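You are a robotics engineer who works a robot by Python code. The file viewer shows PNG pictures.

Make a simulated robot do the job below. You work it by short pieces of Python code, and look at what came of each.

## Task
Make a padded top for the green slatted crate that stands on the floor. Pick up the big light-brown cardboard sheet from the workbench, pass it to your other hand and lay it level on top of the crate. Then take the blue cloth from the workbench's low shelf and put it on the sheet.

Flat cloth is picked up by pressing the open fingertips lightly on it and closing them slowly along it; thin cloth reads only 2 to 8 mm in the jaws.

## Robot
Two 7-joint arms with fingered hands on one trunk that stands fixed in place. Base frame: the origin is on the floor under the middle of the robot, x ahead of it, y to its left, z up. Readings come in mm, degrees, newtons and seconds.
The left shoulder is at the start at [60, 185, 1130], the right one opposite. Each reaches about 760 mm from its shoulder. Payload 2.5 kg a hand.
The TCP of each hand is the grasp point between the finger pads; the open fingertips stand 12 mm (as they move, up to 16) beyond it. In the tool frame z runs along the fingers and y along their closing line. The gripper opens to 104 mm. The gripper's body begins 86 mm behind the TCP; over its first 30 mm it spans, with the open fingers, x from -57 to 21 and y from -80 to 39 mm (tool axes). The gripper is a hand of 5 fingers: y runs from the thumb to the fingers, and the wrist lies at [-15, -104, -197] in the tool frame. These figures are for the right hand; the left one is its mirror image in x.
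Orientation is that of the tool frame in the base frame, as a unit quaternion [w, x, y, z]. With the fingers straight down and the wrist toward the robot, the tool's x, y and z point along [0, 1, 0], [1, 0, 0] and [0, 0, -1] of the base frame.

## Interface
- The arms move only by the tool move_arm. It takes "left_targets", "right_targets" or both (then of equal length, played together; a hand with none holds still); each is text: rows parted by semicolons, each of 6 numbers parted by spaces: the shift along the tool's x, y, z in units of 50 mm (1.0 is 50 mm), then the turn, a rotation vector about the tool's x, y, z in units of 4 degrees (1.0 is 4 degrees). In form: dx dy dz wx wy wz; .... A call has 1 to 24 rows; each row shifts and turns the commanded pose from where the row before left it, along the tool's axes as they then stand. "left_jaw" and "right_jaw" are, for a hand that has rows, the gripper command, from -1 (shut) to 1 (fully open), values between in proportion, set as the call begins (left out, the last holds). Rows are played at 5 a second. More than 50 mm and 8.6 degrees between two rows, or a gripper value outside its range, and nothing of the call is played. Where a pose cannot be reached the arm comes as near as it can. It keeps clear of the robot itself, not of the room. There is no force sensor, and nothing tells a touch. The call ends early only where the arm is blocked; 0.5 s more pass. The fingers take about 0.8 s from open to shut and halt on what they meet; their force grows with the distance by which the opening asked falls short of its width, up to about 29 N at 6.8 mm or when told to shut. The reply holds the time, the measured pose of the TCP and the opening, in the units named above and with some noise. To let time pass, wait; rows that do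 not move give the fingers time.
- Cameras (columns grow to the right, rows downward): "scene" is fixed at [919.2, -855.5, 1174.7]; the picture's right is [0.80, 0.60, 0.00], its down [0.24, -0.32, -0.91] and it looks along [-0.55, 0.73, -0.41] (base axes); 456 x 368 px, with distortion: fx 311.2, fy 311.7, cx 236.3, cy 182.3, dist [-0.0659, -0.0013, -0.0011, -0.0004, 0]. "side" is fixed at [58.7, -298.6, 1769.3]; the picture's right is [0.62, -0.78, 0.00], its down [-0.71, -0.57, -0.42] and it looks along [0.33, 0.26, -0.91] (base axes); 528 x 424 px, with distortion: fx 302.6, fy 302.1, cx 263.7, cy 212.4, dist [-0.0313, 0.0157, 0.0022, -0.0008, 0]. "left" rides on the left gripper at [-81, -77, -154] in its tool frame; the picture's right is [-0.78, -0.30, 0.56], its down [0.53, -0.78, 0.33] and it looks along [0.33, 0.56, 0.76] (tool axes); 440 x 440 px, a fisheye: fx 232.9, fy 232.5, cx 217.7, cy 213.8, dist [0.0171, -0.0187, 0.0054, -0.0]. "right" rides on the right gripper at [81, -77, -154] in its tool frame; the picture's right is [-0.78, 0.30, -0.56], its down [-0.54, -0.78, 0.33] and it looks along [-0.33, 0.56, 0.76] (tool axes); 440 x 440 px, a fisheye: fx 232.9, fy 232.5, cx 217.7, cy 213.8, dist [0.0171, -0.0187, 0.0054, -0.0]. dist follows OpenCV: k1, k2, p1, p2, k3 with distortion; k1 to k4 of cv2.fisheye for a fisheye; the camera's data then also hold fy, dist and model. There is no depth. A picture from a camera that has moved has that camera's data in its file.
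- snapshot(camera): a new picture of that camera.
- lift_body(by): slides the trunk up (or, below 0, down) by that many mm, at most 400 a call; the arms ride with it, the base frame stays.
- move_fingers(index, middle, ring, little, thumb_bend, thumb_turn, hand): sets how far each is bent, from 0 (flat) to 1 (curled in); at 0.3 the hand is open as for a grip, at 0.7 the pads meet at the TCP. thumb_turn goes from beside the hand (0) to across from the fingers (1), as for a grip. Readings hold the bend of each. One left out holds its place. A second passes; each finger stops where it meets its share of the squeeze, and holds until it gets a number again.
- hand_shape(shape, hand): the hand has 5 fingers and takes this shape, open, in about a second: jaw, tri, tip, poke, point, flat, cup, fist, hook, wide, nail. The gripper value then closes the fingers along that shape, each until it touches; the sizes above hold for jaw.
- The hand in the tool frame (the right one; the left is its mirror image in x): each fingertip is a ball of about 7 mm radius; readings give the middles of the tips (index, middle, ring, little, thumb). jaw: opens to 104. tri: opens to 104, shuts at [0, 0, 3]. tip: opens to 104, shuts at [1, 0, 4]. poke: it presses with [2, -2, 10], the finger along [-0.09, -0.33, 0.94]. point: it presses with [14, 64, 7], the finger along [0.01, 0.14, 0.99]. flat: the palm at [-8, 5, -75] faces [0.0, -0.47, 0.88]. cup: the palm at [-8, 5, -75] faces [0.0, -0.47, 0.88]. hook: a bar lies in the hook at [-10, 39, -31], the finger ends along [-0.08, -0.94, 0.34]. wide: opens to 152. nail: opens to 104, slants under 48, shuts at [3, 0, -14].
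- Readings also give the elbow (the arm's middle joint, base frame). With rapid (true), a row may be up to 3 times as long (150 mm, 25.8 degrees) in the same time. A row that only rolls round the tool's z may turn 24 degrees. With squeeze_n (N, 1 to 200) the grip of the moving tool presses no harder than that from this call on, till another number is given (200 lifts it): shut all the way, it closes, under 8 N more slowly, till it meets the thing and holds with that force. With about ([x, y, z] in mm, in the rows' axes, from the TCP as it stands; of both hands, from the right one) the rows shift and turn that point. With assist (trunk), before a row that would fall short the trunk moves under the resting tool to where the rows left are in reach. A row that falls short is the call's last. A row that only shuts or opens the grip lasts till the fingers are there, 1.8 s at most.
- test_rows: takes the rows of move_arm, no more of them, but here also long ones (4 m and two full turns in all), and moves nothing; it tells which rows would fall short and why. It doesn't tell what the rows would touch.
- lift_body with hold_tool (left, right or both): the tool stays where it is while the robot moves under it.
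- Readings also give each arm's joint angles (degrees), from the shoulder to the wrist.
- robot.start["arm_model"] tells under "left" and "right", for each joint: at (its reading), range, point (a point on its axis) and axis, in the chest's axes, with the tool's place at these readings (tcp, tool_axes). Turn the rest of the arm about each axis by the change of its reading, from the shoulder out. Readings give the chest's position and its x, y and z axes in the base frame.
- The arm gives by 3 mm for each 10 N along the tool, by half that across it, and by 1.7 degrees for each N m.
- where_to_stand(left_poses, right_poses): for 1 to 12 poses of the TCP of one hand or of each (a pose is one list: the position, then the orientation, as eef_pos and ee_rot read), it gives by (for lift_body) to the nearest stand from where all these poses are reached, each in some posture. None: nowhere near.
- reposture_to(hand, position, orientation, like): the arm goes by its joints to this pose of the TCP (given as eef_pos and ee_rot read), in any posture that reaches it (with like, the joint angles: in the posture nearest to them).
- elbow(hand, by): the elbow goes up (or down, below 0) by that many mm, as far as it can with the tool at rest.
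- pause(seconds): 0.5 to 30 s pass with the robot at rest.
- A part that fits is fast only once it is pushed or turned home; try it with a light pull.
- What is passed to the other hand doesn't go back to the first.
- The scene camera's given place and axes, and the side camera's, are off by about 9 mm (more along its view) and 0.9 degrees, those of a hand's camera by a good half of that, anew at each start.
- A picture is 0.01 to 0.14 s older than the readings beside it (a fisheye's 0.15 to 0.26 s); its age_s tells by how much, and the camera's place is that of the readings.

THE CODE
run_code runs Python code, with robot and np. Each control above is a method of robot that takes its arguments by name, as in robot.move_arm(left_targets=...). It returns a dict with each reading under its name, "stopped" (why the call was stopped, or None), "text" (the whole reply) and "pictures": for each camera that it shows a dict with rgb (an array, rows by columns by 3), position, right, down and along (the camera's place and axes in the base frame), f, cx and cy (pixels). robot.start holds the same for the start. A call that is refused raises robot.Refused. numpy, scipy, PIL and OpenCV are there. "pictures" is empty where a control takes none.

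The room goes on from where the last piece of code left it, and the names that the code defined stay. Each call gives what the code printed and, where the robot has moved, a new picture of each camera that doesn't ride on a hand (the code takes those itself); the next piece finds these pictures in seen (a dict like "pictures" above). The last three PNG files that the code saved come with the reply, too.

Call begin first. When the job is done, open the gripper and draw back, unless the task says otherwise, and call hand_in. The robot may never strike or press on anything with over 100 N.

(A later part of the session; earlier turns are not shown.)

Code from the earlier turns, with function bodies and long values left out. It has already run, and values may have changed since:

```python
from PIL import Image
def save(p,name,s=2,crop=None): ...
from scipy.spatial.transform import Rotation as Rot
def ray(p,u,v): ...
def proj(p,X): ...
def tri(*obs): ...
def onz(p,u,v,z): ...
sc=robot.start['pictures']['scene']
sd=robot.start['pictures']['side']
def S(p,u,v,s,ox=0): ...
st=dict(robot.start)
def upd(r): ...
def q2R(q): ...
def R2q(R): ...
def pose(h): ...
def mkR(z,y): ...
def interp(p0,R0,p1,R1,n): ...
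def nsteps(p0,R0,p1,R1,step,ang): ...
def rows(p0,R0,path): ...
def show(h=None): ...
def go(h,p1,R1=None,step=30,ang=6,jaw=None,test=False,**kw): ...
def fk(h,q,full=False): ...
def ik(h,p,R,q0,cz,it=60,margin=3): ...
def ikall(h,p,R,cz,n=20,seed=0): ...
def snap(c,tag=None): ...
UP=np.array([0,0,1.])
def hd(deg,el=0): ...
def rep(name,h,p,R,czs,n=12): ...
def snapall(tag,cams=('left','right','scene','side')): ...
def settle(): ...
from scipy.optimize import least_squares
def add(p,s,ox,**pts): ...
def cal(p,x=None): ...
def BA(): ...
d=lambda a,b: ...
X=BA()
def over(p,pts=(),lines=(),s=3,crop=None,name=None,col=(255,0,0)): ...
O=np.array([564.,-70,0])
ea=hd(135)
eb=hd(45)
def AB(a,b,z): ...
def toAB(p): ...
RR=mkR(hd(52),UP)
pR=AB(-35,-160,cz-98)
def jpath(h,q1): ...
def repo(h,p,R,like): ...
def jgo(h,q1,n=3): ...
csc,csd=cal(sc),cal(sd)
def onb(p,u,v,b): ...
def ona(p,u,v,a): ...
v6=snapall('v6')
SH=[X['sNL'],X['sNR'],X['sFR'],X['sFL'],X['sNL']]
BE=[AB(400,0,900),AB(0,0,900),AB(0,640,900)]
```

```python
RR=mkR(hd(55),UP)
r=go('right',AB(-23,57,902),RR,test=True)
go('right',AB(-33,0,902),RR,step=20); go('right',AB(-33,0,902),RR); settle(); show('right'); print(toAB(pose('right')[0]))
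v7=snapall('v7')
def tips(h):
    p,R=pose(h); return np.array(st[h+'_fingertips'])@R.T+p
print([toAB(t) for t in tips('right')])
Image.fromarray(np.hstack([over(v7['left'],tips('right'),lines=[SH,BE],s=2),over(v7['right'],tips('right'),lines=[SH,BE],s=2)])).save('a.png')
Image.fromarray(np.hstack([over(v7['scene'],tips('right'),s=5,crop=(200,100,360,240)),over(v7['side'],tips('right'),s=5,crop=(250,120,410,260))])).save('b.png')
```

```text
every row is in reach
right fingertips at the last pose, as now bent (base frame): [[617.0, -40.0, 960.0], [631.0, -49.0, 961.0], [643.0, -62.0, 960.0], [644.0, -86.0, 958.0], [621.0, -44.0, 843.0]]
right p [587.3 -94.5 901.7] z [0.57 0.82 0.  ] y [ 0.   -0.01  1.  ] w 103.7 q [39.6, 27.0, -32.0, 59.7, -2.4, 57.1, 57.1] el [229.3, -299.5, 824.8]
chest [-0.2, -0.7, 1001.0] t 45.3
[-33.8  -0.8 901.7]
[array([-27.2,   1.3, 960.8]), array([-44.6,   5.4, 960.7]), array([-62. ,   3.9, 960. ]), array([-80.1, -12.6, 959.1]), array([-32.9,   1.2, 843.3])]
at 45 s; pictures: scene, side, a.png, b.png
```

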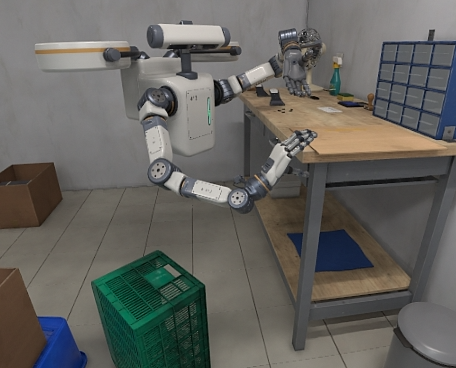

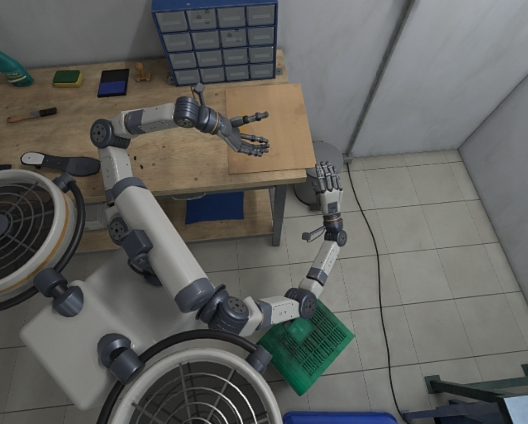

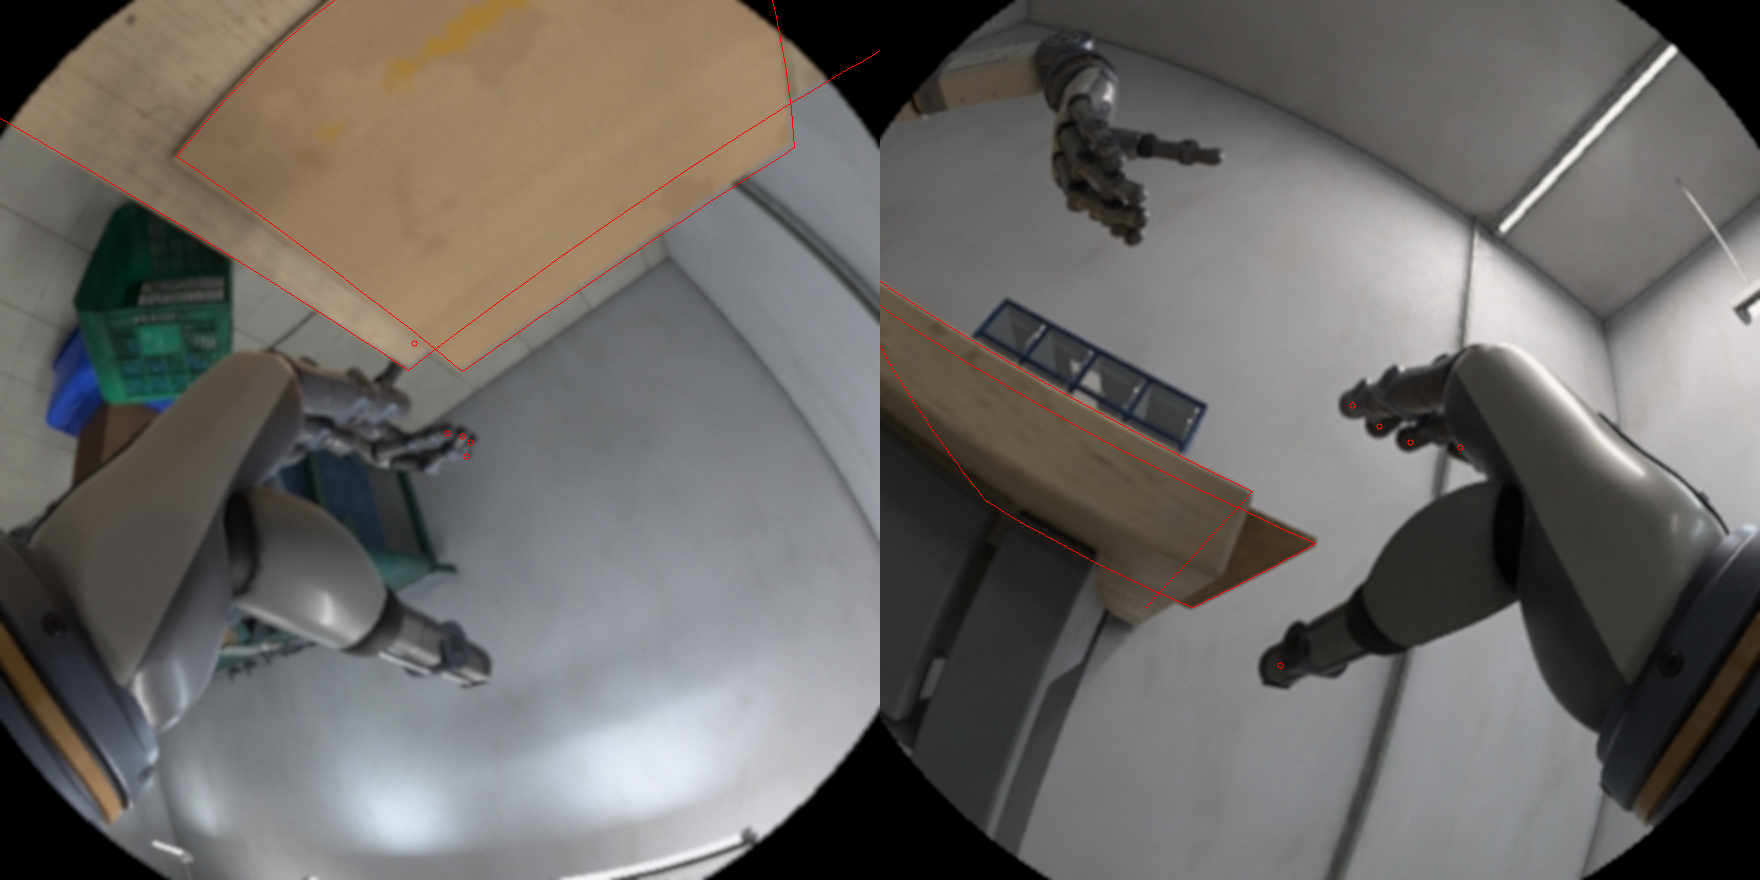

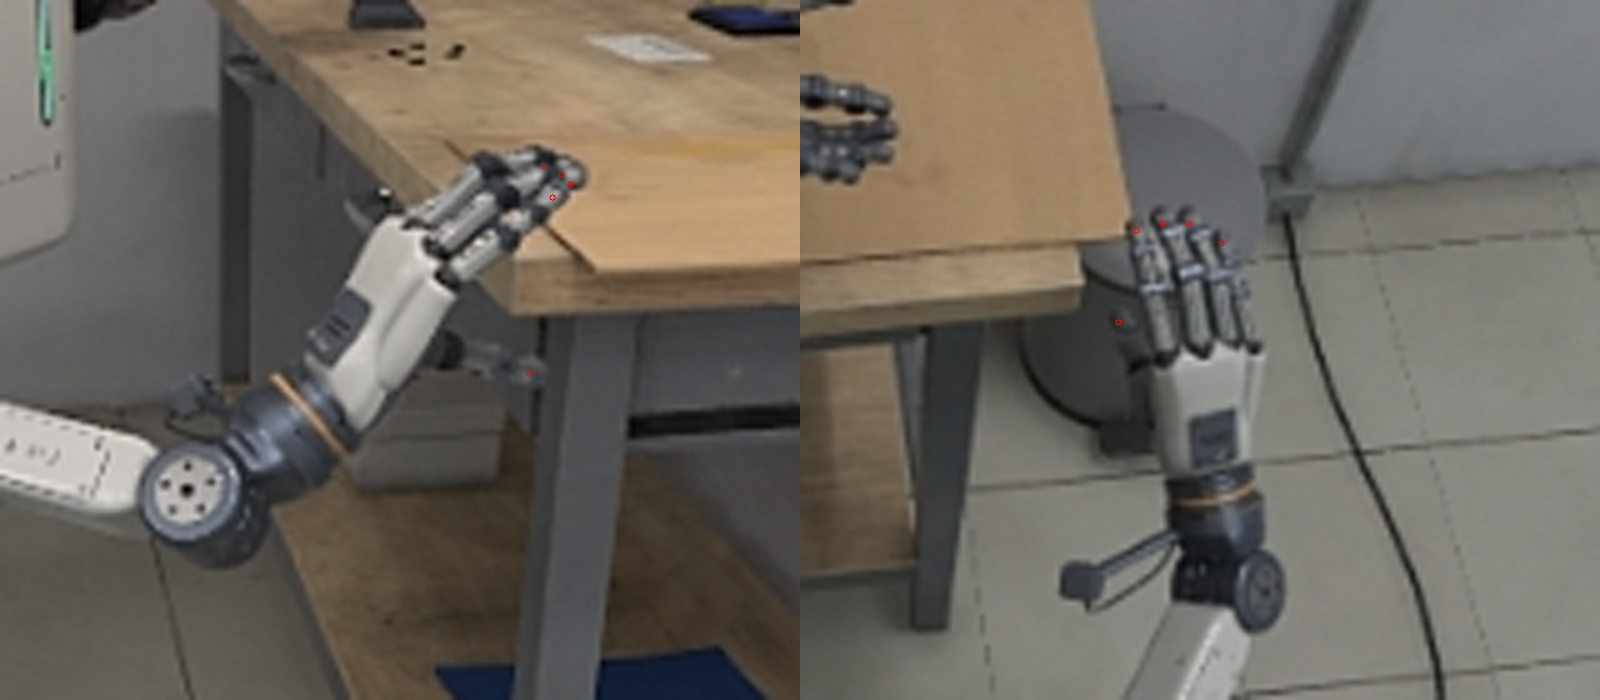

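```python
def still(h,jaw,n=4,**kw):
    a={h+'_targets':'; '.join(['0 0 0 0 0 0']*n),h+'_jaw':jaw}; a.update(kw)
    r=upd(robot.move_arm(**a))
    if r['stopped']: print('STOPPED',r['stopped'])
    return r
go('right',AB(-22,55,902.5),RR,step=12); go('right',AB(-22,55,902.5),RR); print(toAB(pose('right')[0]))
still('right',-0.4); print(st['right_width'],st['right_fingertips'])
va=snap('right')
still('right',-1,6,squeeze_n=15); settle(); print(st['right_width'],st['right_fingertips'],st['right_bend']); show('right'); print(toAB(pose('right')[0]))
v8=snapall('v8')
Image.fromarray(np.hstack([over(v8['left'],lines=[SH],s=2),over(v8['right'],lines=[SH],s=2)])).save('a.png')
save(va,'b.png',2)
```

```text
ERR 3.15245076998069 0.32548319451522983 clock: 47.2
left_eef_pos: [501.7, 57.2, 1100.9]
left_ee_rot: [-0.263, 0.266, -0.653, 0.659]
left_width: 103.8
left_shape: jaw
left_bend: [0.3, 0.3, 0.3, 0.3, 0.3, 0.97]
left_fingertips: [[-6.8, 57.7, 2.6], [11.1, 58.8, 3.8], [28.2, 61.3, 0.3], [43.1, 57.1, -19.3], [0.6, -59.4, 1.9]]
left_joint angles: [123.0, 51.7, -88.0, 104.3, -73.1, 58.8, 13.5]
left_elbow: [212.5, 383.9, 1104.3]
right_eef_pos: [619.3, -45.1, 899.9]
right_ee_rot: [0.212, 0.21, 0.675, 0.675]
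right_width: 103.7
right_shape: jaw
right_bend: [0.3, 0.3, 0.3, 0.3, 0.3, 0.97]
right_fingertips: [[6.5, 59.1, 3.4], [-11.3, 59.1, 4.4],
[-21.5  56.7 899.9]
31.6 [[5.8, 23.0, 4.0], [-10.9, 23.5, 3.6], [-26.7, 22.9, 0.4], [-42.7, 25.2, -12.4], [-0.3, -24.1, 2.6]]
0.1 [[5.8, 7.3, 4.6], [-11.0, 7.1, 4.5], [-26.9, 0.7, 1.0], [-42.3, 2.8, -11.8], [0.4, -7.3, 2.1]] [0.7, 0.69, 0.71, 0.72, 0.69, 1.0]
right p [619.9 -47.  902.9] z [0.57 0.82 0.  ] y [-0. -0.  1.] w 0.1 q [47.7, 17.1, -34.7, 45.9, -4.7, 59.3, 54.2] el [264.2, -255.2, 836.9]
chest [-0.4, -0.7, 1001.0] t 52.3
[-23.3  55.8 902.9]
at 52 s; pictures: scene, side, a.png, b.png
```

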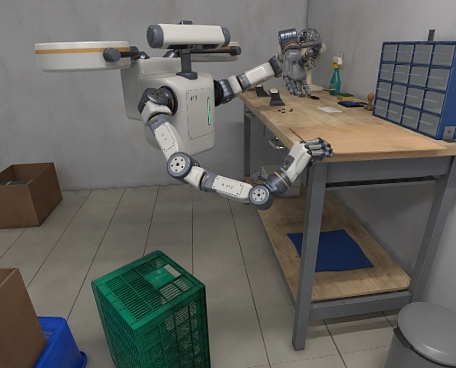

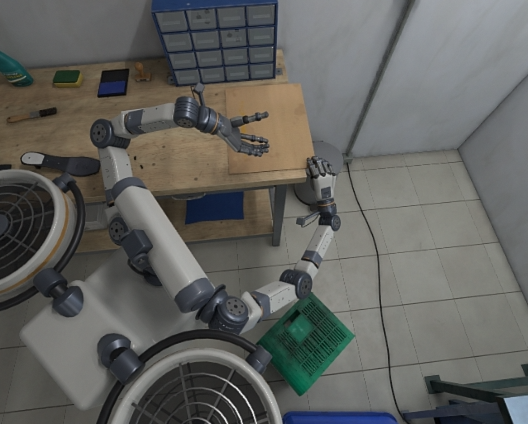

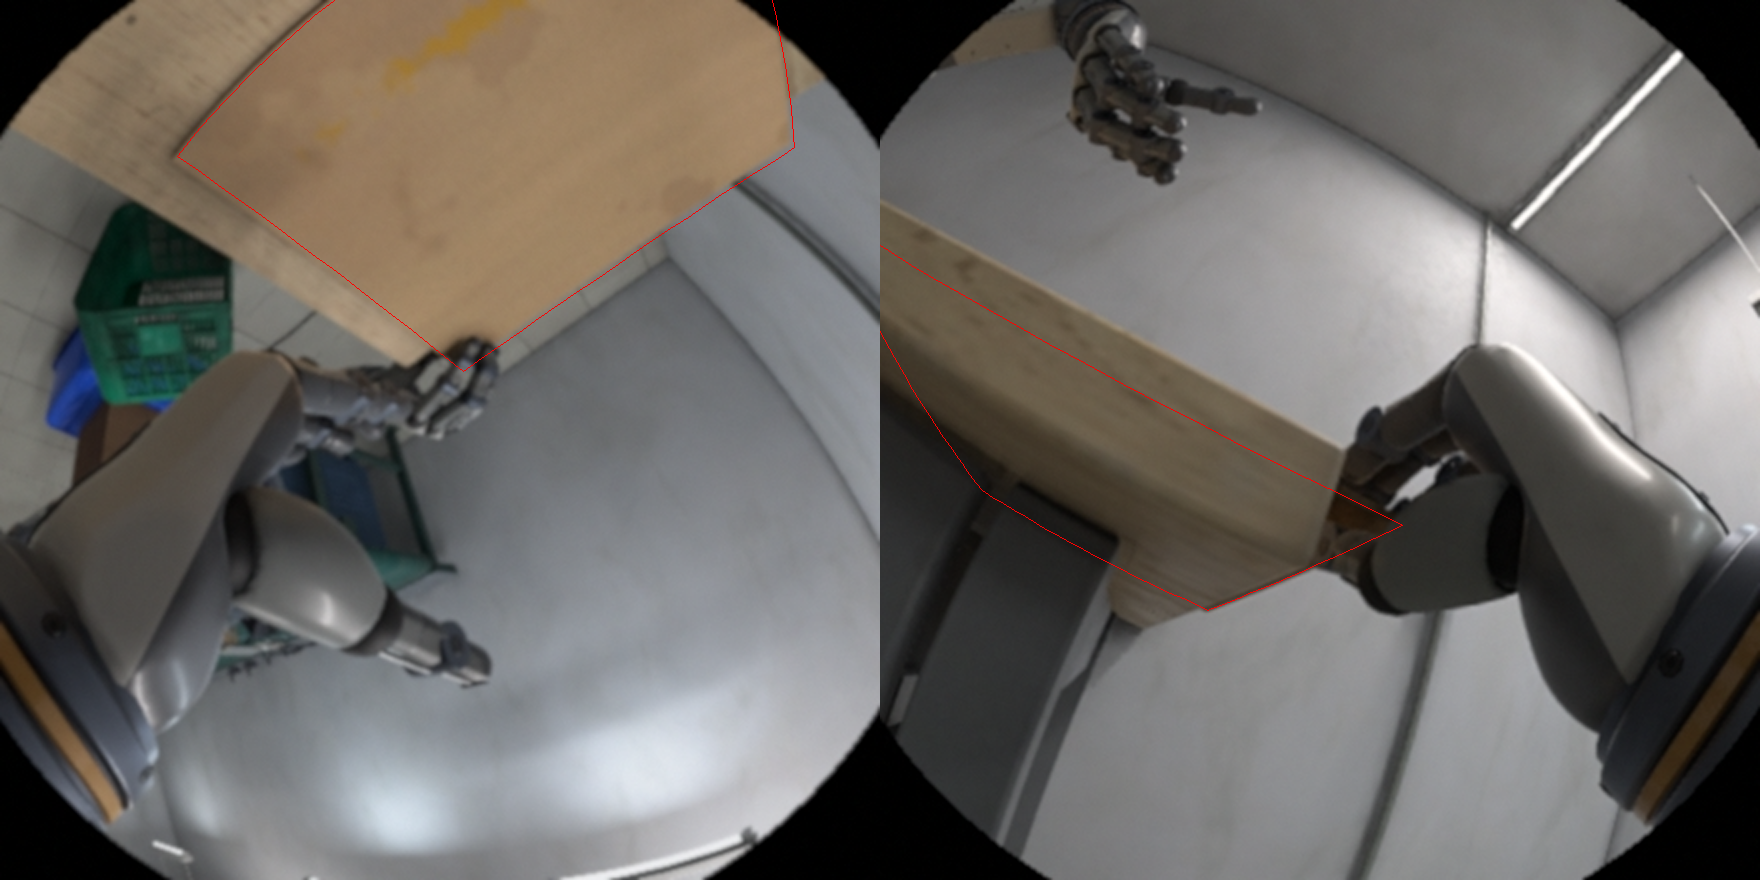

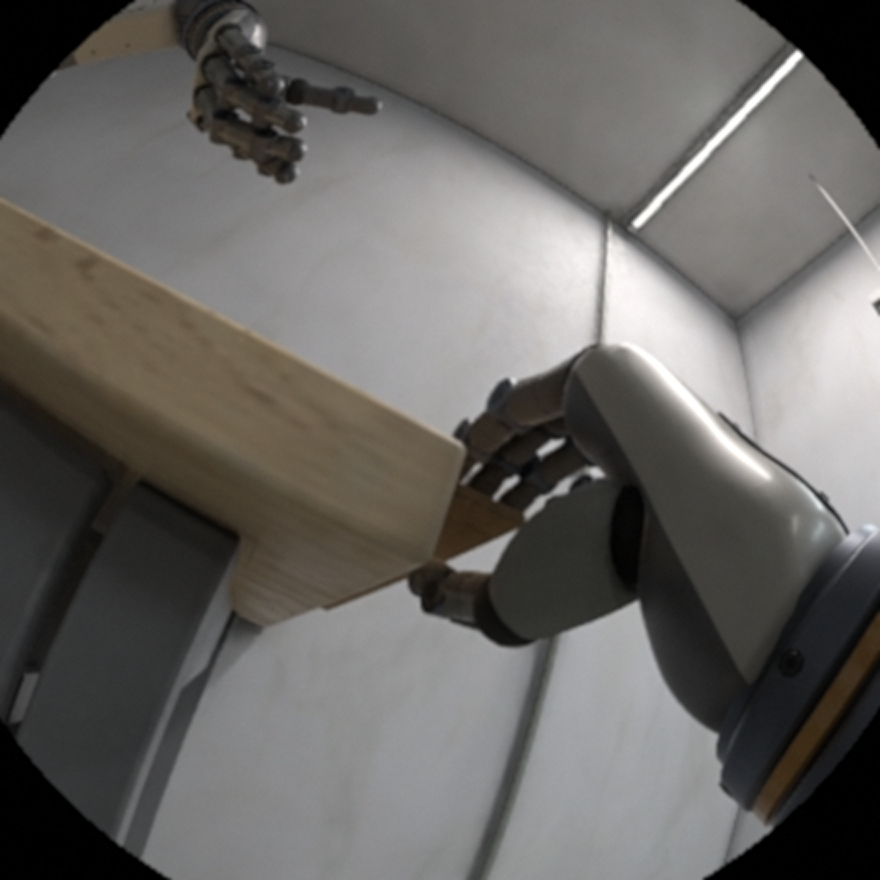

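```python
def sheet_in(h,SHw):
    p,R=pose(h); return (np.array(SHw)-p)@R
def sheet_w(h,SHt):
    p,R=pose(h); return np.array(SHt)@R.T+p
SHt=sheet_in('right',SH)
go('right',AB(-23,10,903),RR,step=8); settle(); show('right'); print(toAB(pose('right')[0]),st['right_fingertips'])
v9=snapall('v9'); W=sheet_w('right',SHt)
Image.fromarray(np.hstack([over(v9['left'],lines=[W],s=2),over(v9['right'],lines=[W],s=2)])).save('a.png')
```

```text
right p [587.2 -76.5 902.7] z [ 0.57  0.82 -0.  ] y [0.   0.01 1.  ] w 0.1 q [39.5, 25.7, -32.5, 61.2, -3.0, 55.0, 55.8] el [230.5, -291.2, 818.6]
chest [-0.4, -0.6, 1001.0] t 54.4
[-21.   11.8 902.7] [[5.8, 7.3, 4.6], [-10.7, 8.2, 3.6], [-26.9, 0.7, 1.0], [-42.3, 2.8, -11.8], [0.4, -7.3, 2.1]]
at 54 s; pictures: scene, side, a.png
```

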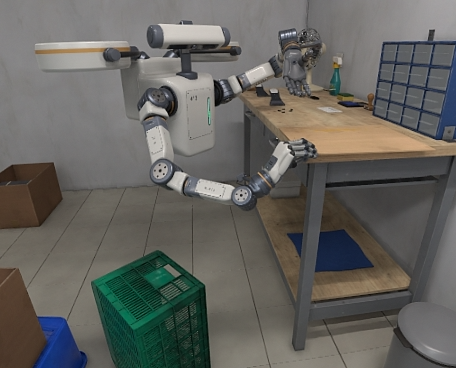

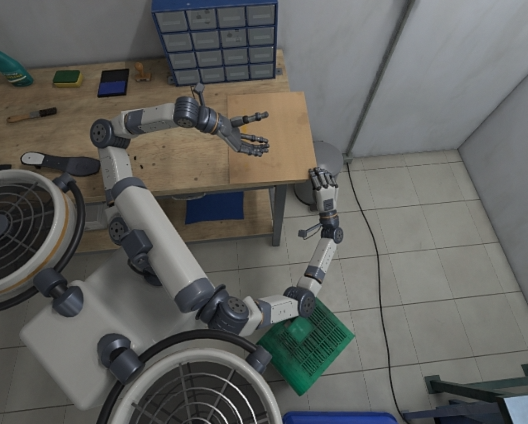

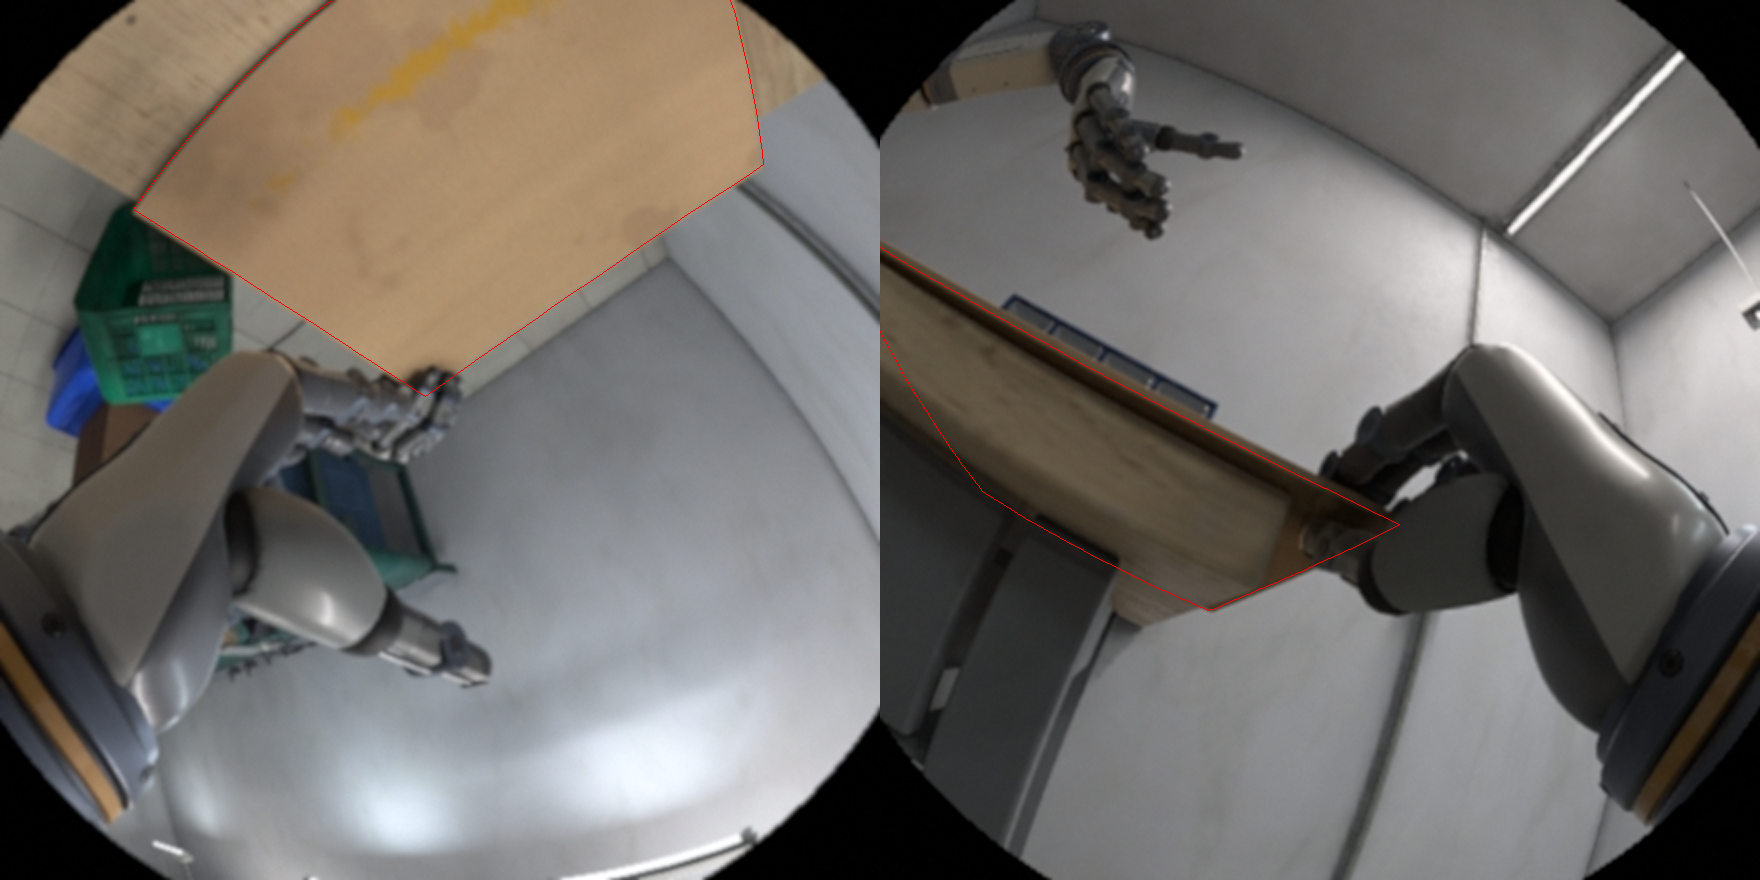

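```python
go('right',AB(-21,-72,902.5),RR,step=8); settle(); W=sheet_w('right',SHt); print([toAB(w) for w in W])
still('right',0.3,5); 
go('right',AB(-30,-150,902.5),RR,step=15); settle(); show('right')
v10=snapall('v10')
Image.fromarray(np.hstack([over(v10['left'],lines=[W],s=2),over(v10['right'],lines=[W],s=2)])).save('a.png')
```

```text
ERR 4.432311257083421 0.3974431352194563 clock: 57.0
left_eef_pos: [501.7, 57.3, 1100.9]
left_ee_rot: [-0.263, 0.266, -0.653, 0.659]
left_width: 103.8
left_shape: jaw
left_bend: [0.3, 0.3, 0.3, 0.3, 0.3, 0.97]
left_fingertips: [[-6.8, 57.7, 2.6], [11.1, 58.8, 3.8], [28.2, 61.3, 0.3], [43.1, 57.1, -19.3], [0.6, -59.4, 1.9]]
left_joint angles: [123.0, 51.7, -88.0, 104.3, -73.1, 58.8, 13.5]
left_elbow: [212.5, 383.9, 1104.3]
right_eef_pos: [528.8, -139.0, 899.6]
right_ee_rot: [0.212, 0.216, 0.674, 0.674]
right_width: 0.1
right_shape: jaw
right_bend: [0.69, 0.7, 0.71, 0.72, 0.7, 1.0]
right_fingertips: [[6.7, 7.6, 4.7], [-10.7, 7.2, 3.9],
[array([257.3, -90.4, 902.8]), array([-41.5, -97.3, 901.3]), array([-50. , 301.4, 901.2]), array([247.9, 305.9, 900.1]), array([257.3, -90.4, 902.8])]
right p [ 478.5 -197.1  903.8] z [0.57 0.82 0.  ] y [-0. -0.  1.] w 67.6 q [13.2, 48.8, -17.7, 84.5, 7.7, 60.3, 58.1] el [120.1, -382.6, 824.8]
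chest [-0.2, -0.7, 1001.0] t 61.8
at 62 s; pictures: scene, side, a.png
```

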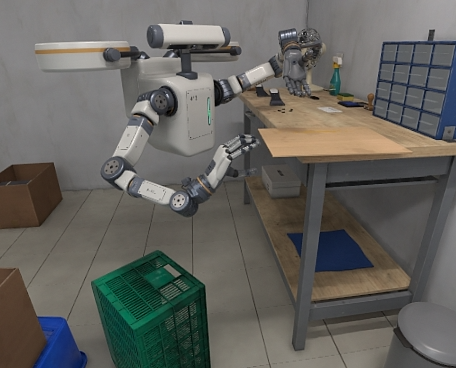

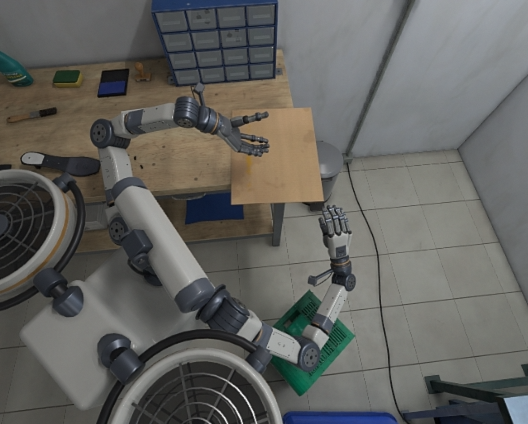

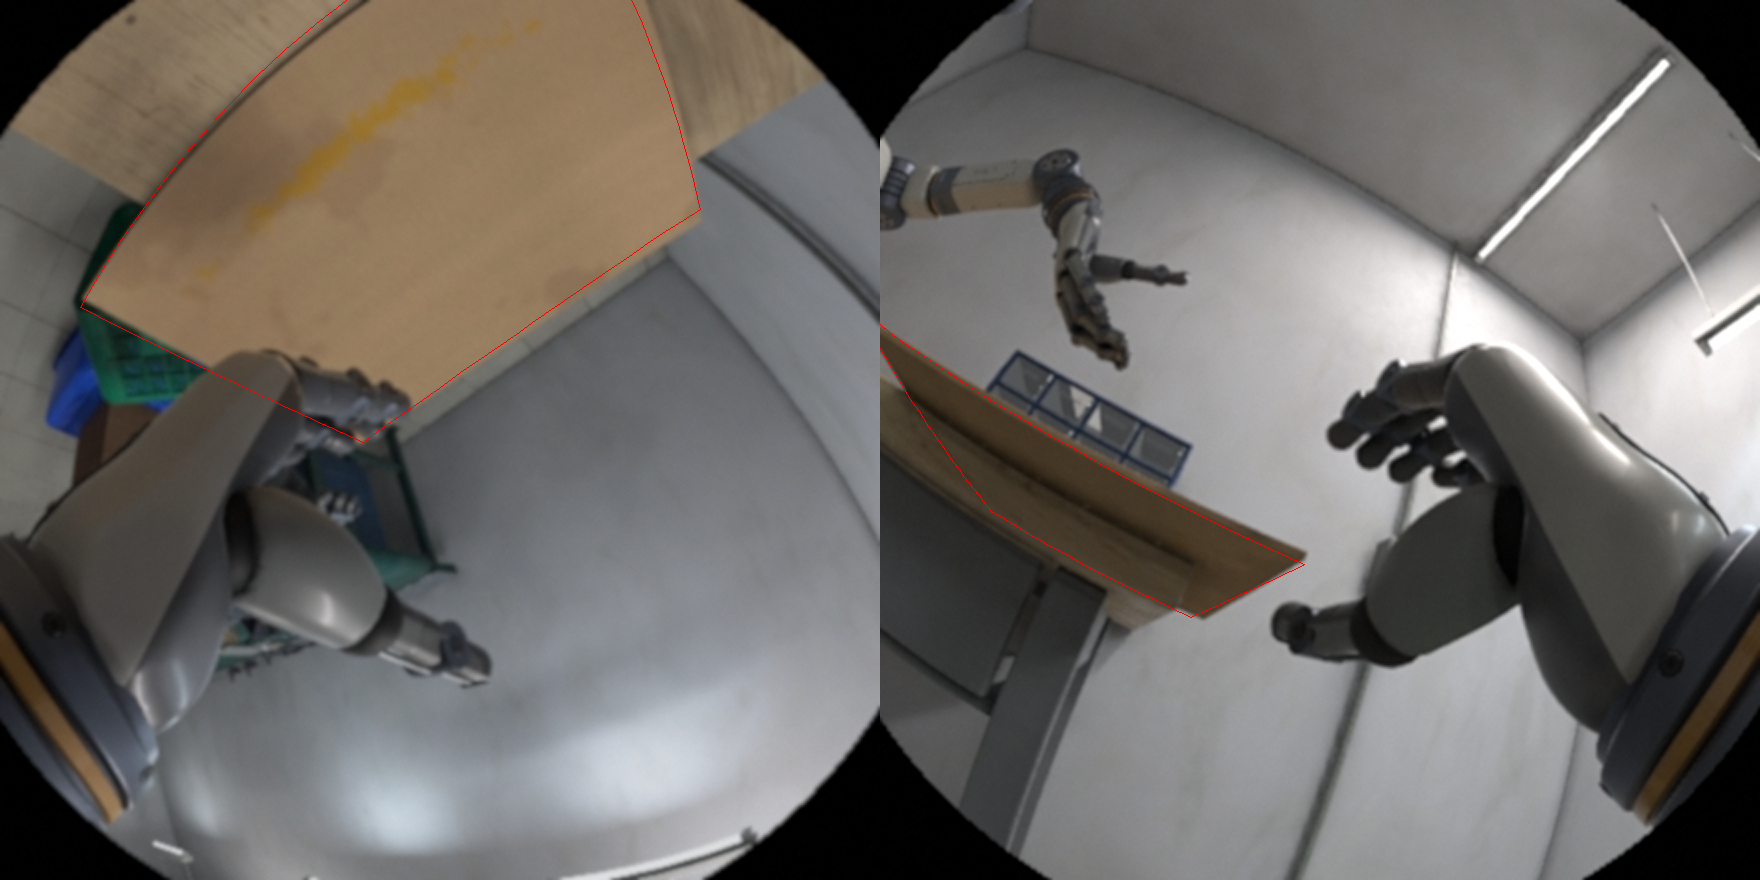

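```python
SW,SL=298.,398.
SC=np.array([[-SL/2,SW/2,0],[-SL/2,-SW/2,0],[SL/2,-SW/2,0],[SL/2,SW/2,0]]) # NL NR FR FL in sheet frame
NM={'NL':0,'NR':1,'FR':2,'FL':3}
def fit_sheet(obs,c0,R0,flat_z=None,extra=None):
    # obs: (pic, name, u, v) corner or (pic,(n1,n2),u,v) point on edge
    cp={id(o[0]):cal(o[0]) for o in obs}
    def get(x): return c0+x[:3],Rot.from_rotvec(np.radians(x[3:])).as_matrix()@R0
    def res(x):
        c,R=get(x); Wc=SC@R.T+c; r=[]
        for p,n,u,v in obs:
            if isinstance(n,str): r+=list(proj(cp[id(p)],Wc[NM[n]])[0]-[u,v])
            else:
                o,d=ray(cp[id(p)],u,v); nn=np.cross(Wc[NM[n[0]]]-o,Wc[NM[n[1]]]-o); r.append(nn@d/np.linalg.norm(nn)*p['f'])
        if flat_z is not None: r+=list((Wc[:,2]-flat_z)*2)
        if extra is not None: r+=list(extra(c,R))
        return np.array(r)
    s=least_squares(res,np.zeros(6),loss='soft_l1'); c,R=get(s.x)
    print('centre',c.round(1),'AB',toAB(c),'heading',np.degrees(np.arctan2(R[1,0],R[0,0])).round(1),'normal',R[:,2].round(3),'tilt',np.degrees(np.arccos(R[2,2])).round(1),'res',res(s.x).round(1))
    return c,R
def ob(p,n,u,v,s=1,ox=0): return (p,n,(u-ox+.5)/s-.5,(v+.5)/s-.5)
def outline(c,R): Wc=SC@R.T+c; return np.vstack([Wc,Wc[:1]])
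Rz=lambda d: Rot.from_euler('z',d,degrees=True).as_matrix()
cS,RS=fit_sheet([ob(v10['left'],'NL',84,301,2),ob(v10['left'],'FR',700,219,2),ob(v10['right'],'NR',1305,553,2,880),ob(v10['right'],'FR',1203,617,2,880),ob(v10['side'],'NL',231.5,203),ob(v10['side'],'NR',323,201),ob(v10['side'],'FR',311,108)],AB(100,105,903),Rz(43),903)
print([toAB(w) for w in outline(cS,RS)])
p,R=np.array(v9['right']['st']['right_eef_pos']),q2R(v9['right']['st']['right_ee_rot'])
for nm,(u,v) in dict(eggtop1=(1500,476),eggtop2=(1450,480),eggtop3=(1410,505),eggtop4=(1380,535),eggbot=(1400,612),eggbot2=(1500,592),fing1=(1445,430),fing2=(1400,460),fing3=(1370,478),palm=(1480,458),palm2=(1512,490)).items():
    o,d=ray(cal(v9['right']),*S(None,u,v,2,880)[1:]); o=(o-p)@R; d=d@R
    print(nm,[(o+d*(x-o[0])/d[0]).round() for x in (-5,5,15)])
```

```text
centre [571.2  74.6 903.1] AB [ 97.1 107.3 903.1] heading 41.7 normal [0.    0.001 1.   ] tilt 0.0 res [-0.1 -0.7  0.1  1.1 -0.2  2.7 -0.6  1.  -0.3  2.2  0.5  0.4 -1.2  0.3  0.2  0.4  0.1 -0.1]
[array([257.2, -82.8, 903.1]), array([-40.3, -99.8, 903.2]), array([-63. , 297.5, 903.1]), array([234.5, 314.5, 903. ]), array([257.2, -82.8, 903.1])]
eggtop1 [array([ -5.,   1., -78.]), array([  5.,  -7., -86.]), array([ 15., -16., -94.])]
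eggtop2 [array([ -5.,   6., -58.]), array([  5.,  -3., -68.]), array([ 15., -12., -78.])]
eggtop3 [array([ -5.,   1., -40.]), array([  5.,  -7., -53.]), array([ 15., -15., -65.])]
eggtop4 [array([ -5.,  -8., -28.]), array([  5., -15., -42.]), array([ 15., -22., -55.])]
eggbot [array([ -5., -37., -48.]), array([  5., -41., -59.]), array([ 15., -45., -71.])]
eggbot2 [array([ -5., -34., -83.]), array([  5., -38., -90.]), array([ 15., -43., -98.])]
fing1 [array([ -5.,  29., -51.]), array([  5.,  18., -62.]), array([ 15.,   6., -73.])]
fing2 [array([ -5.,  24., -28.]), array([  5.,  13., -42.]), array([ 15.,   2., -56.])]
fing3 [array([ -5.,  21., -11.]), array([  5.,  11., -27.]), array([ 15.,   0., -43.])]
palm [array([ -5.,  11., -69.]), array([  5.,   1., -78.]), array([ 15.,  -8., -87.])]
palm2 [array([ -5.,  -5., -83.]), array([  5., -13., -90.]), array([ 15., -20., -98.])]
at 62 s; pictures: none, as the robot has not moved
```

```python
RR=mkR(RS[:,0]*[1,1,0],UP)
pg=cS+RS@np.array([-199+45,-5,0]); pg[2]=902.5
pre=pg-RR[:,2]*95
r=go('right',pre,RR,test=True)
go('right',pre,RR,step=20,jaw=0.5); show('right')
go('right',pg,RR,step=12); settle(); go('right',pg,RR); settle(); print(pose('right')[0]-pg)
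v11=snapall('v11'); W=outline(cS,RS)
Image.fromarray(np.hstack([over(v11['left'],lines=[W],s=2),over(v11['right'],lines=[W],s=2)])).save('a.png')
```

```text
every row is in reach
right fingertips at the last pose, as now bent (base frame): [[387.0, -88.0, 942.0], [399.0, -101.0, 942.0], [407.0, -116.0, 942.0], [407.0, -136.0, 944.0], [391.0, -93.0, 859.0]]
right p [387.9 -94.6 901. ] z [0.75 0.67 0.  ] y [-0.01  0.    1.  ] w 77.5 q [-17.4, 35.7, -8.9, 123.6, 6.6, 34.4, 29.9] el [12.1, -341.9, 783.4]
chest [-0.1, -0.8, 1001.0] t 63.6
[-0.538  0.569 -0.6  ]
at 67 s; pictures: scene, side, a.png
```

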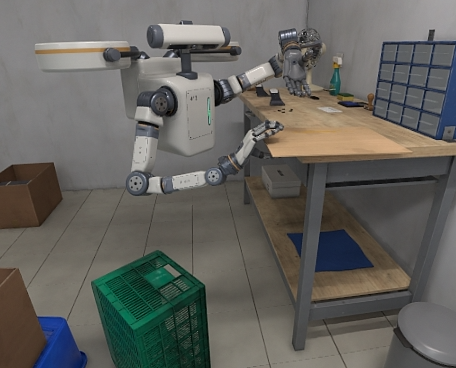

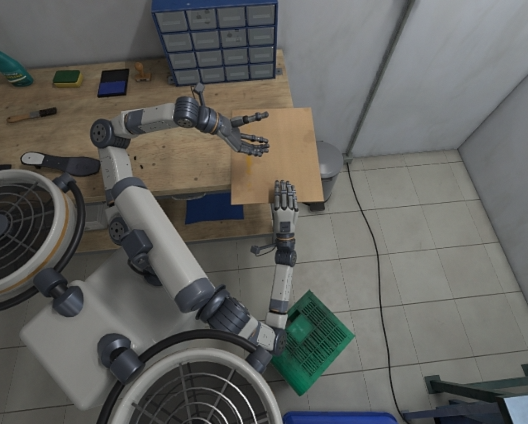

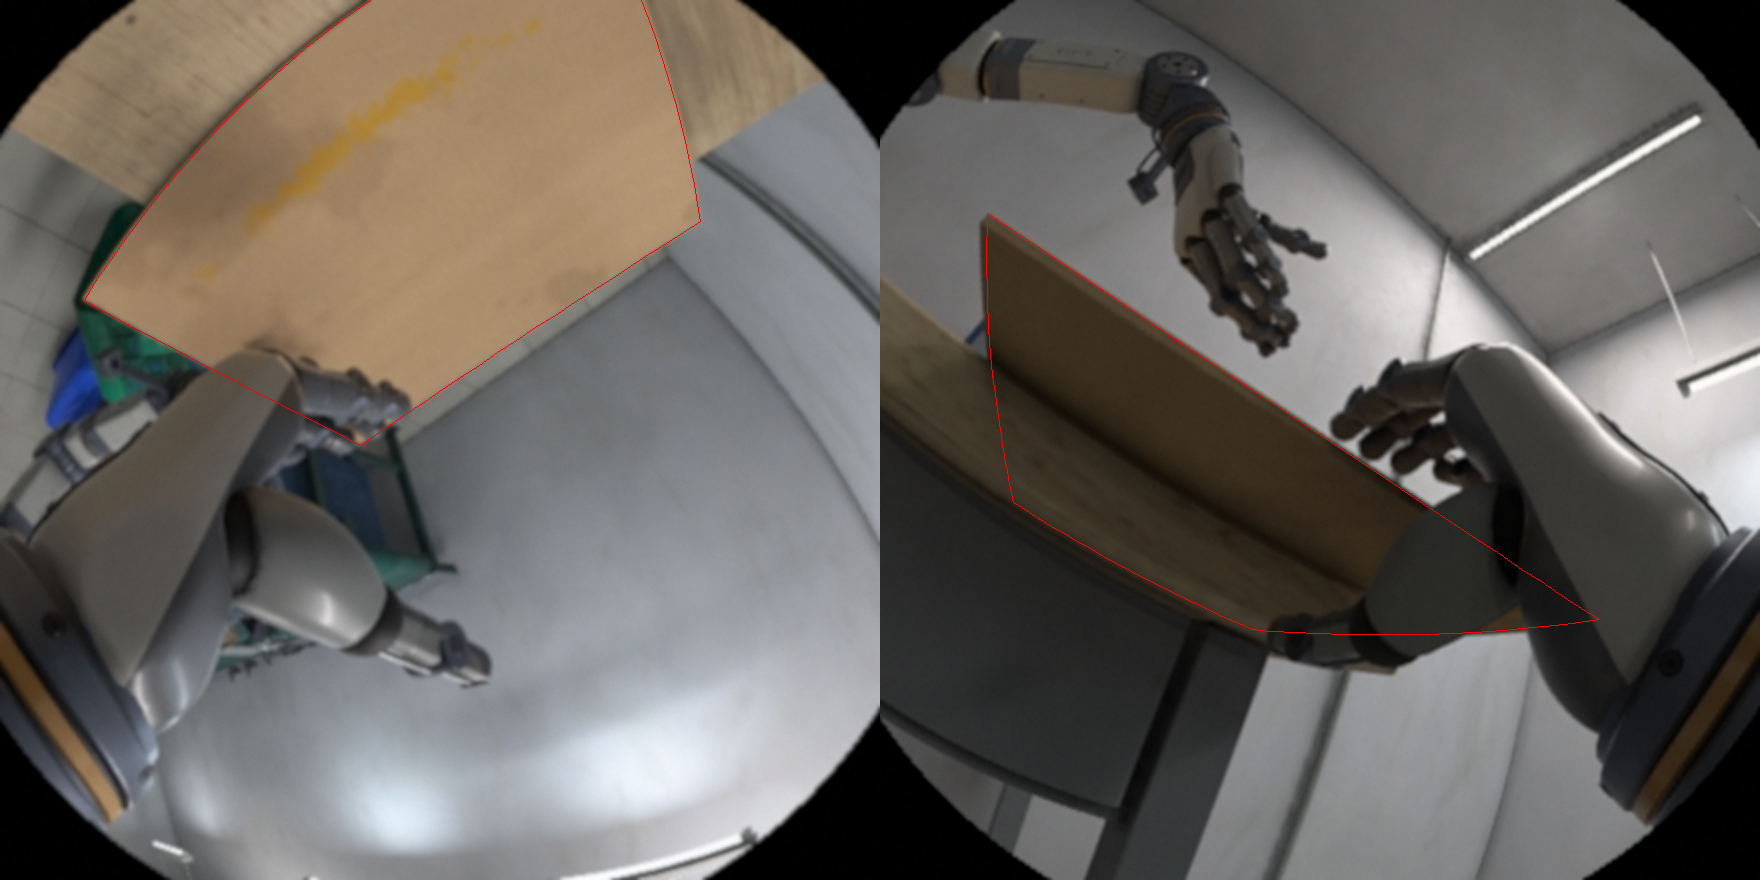

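```python
still('right',-0.6,3); still('right',-1,6,squeeze_n=200); settle(); print(st['right_width'],st['right_fingertips'],st['right_bend'])
SHt=sheet_in('right',W)
go('right',pose('right')[0]+[0,0,35],RR,step=5); settle(); show('right'); print(st['right_fingertips'])
v12=snapall('v12'); W2=sheet_w('right',SHt)
Image.fromarray(np.hstack([over(v12['left'],lines=[W2],s=2),over(v12['right'],lines=[W2],s=2)])).save('a.png')
over(v12['scene'],lines=[W2],s=5,crop=(200,70,456,220),name='b.png');
```

```text
0.1 [[6.1, 5.7, 5.4], [-8.7, 6.2, 4.8], [-26.9, 6.0, 1.3], [-41.5, 4.4, -12.4], [1.5, -7.9, 2.7]] [0.69, 0.7, 0.7, 0.71, 0.7, 1.0]
right p [460.7 -32.9 936.8] z [ 0.74  0.67 -0.  ] y [ 0. -0.  1.] w 0.1 q [6.4, 26.6, -21.7, 116.8, 3.9, 18.8, 29.9] el [107.6, -299.7, 760.7]
chest [-0.2, -0.7, 1001.0] t 74.2
[[5.8, 6.7, 4.8], [-10.8, 5.9, 2.6], [-28.0, 5.3, 0.4], [-41.8, 4.7, -12.4], [0.4, -7.0, 2.6]]
at 74 s; pictures: scene, side, a.png, b.png
```

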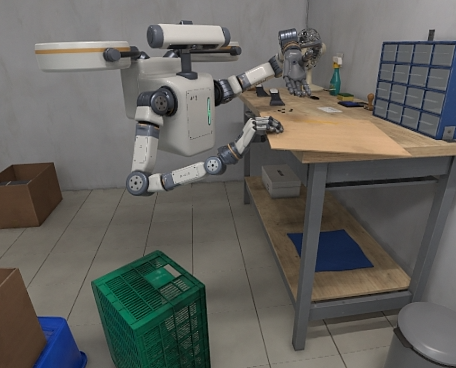

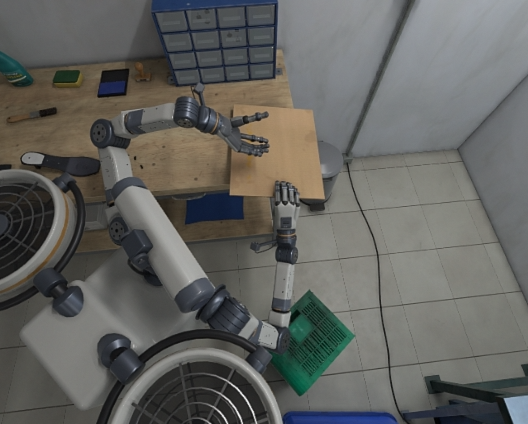

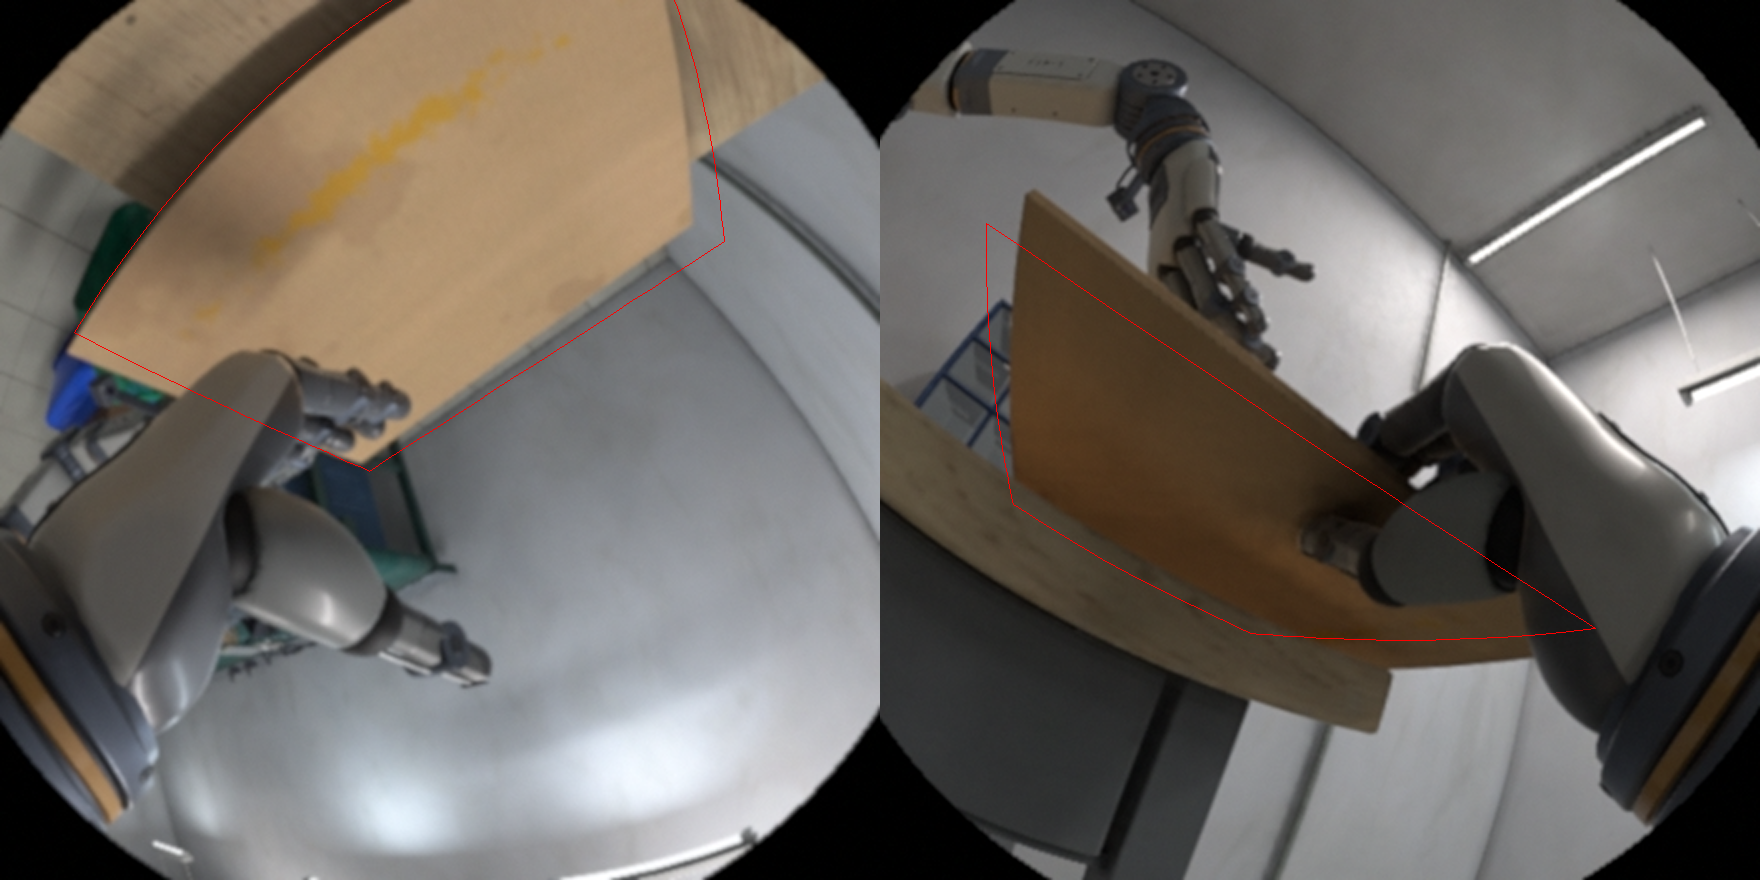

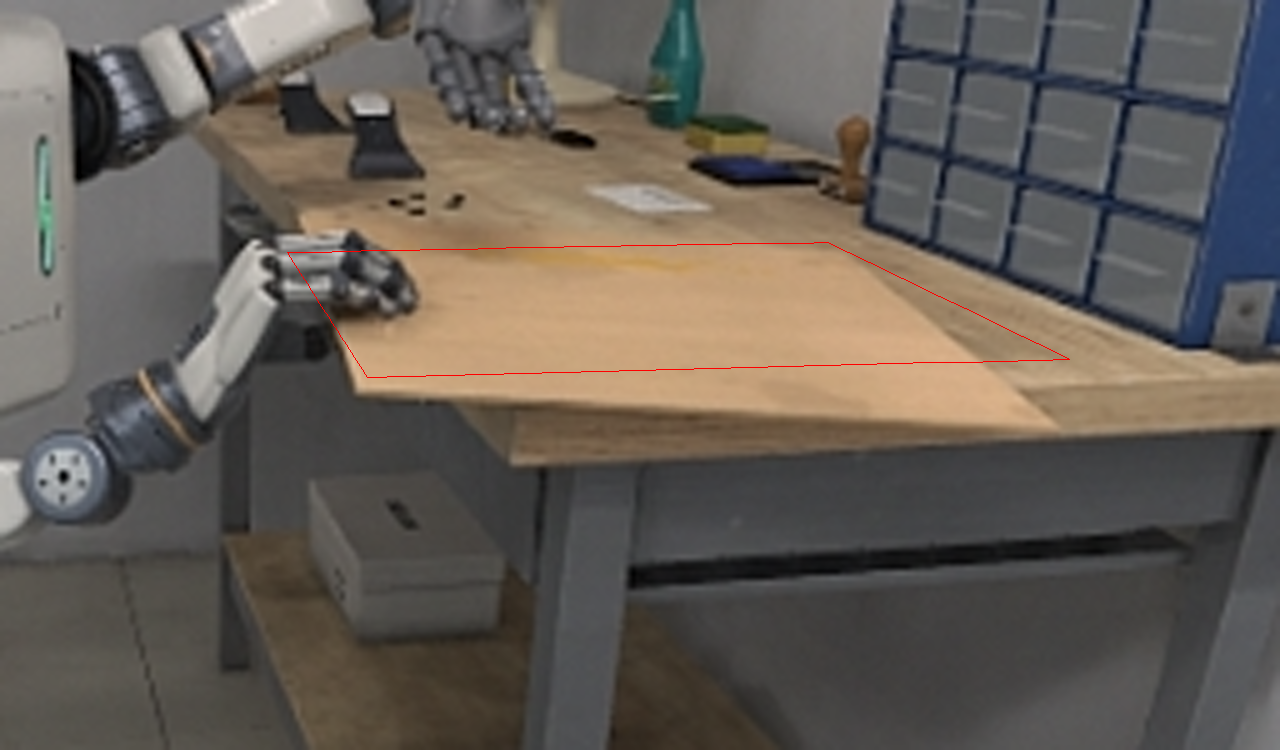

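```python
RL=pose('left')[1]
r=go('left',[400,190,1180],RL,test=True)
if 'every row' in r['text']: go('left',[400,190,1180],RL,step=20)
go('right',pose('right')[0]+[0,0,45],RR,step=5); settle(); show(); print(st['right_fingertips'])
v13=snapall('v13'); W2=sheet_w('right',SHt)
Image.fromarray(np.hstack([over(v13['left'],lines=[W2],s=2),over(v13['right'],lines=[W2],s=2)])).save('a.png')
over(v13['scene'],lines=[W2],s=5,crop=(200,70,456,220),name='b.png');
```

```text
every row is in reach
left fingertips at the last pose, as now bent (base frame): [[406.0, 192.0, 1121.0], [394.0, 179.0, 1120.0], [379.0, 170.0, 1119.0], [355.0, 174.0, 1122.0], [401.0, 189.0, 1238.0]]
ERR 3.190611226708796 0.1979705249867781 clock: 76.6
left_eef_pos: [398.3, 190.0, 1177.3]
left_ee_rot: [-0.262, 0.265, -0.653, 0.659]
left_width: 103.8
left_shape: jaw
left_bend: [0.3, 0.3, 0.3, 0.3, 0.3, 0.97]
left_fingertips: [[-6.8, 57.7, 2.6], [11.1, 58.8, 3.8], [28.2, 61.3, 0.3], [43.1, 57.1, -19.3], [0.6, -59.4, 1.9]]
left_joint angles: [133.9, 70.9, -75.3, 101.0, -56.5, 86.0, 2.0]
left_elbow: [130.5, 431.6, 1078.5]
right_eef_pos: [460.7, -32.9, 936.7]
right_ee_rot: [0.288, 0.288, 0.646, 0.646]
right_width: 0.1
right_shape: jaw
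right_bend: [0.68, 0.7, 0.71, 0.71, 0.71, 1.0]
right_fingertips: [[5.8, 6.7, 4.8], [-9.8, 5.2, 2.6], 
left p [ 398.8  189.8 1177. ] z [ 0.69 -0.72  0.01] y [-0.   -0.01 -1.  ] w 103.8 q [133.8, 70.9, -75.4, 101.1, -56.6, 85.9, 2.1] el [130.5, 431.6, 1078.5]
right p [458.3 -32.5 982.8] z [ 0.75  0.66 -0.  ] y [0. 0. 1.] w 0.1 q [11.0, 27.6, -20.7, 123.0, 5.7, 8.7, 31.7] el [126.1, -304.6, 764.5]
chest [-0.2, -0.7, 1001.0] t 79.3
[[6.6, 7.6, 4.8], [-10.3, 6.2, 4.9], [-28.6, 4.9, 1.2], [-41.5, 5.0, -12.1], [0.5, -5.9, 2.9]]
at 79 s; pictures: scene, side, a.png, b.png
```

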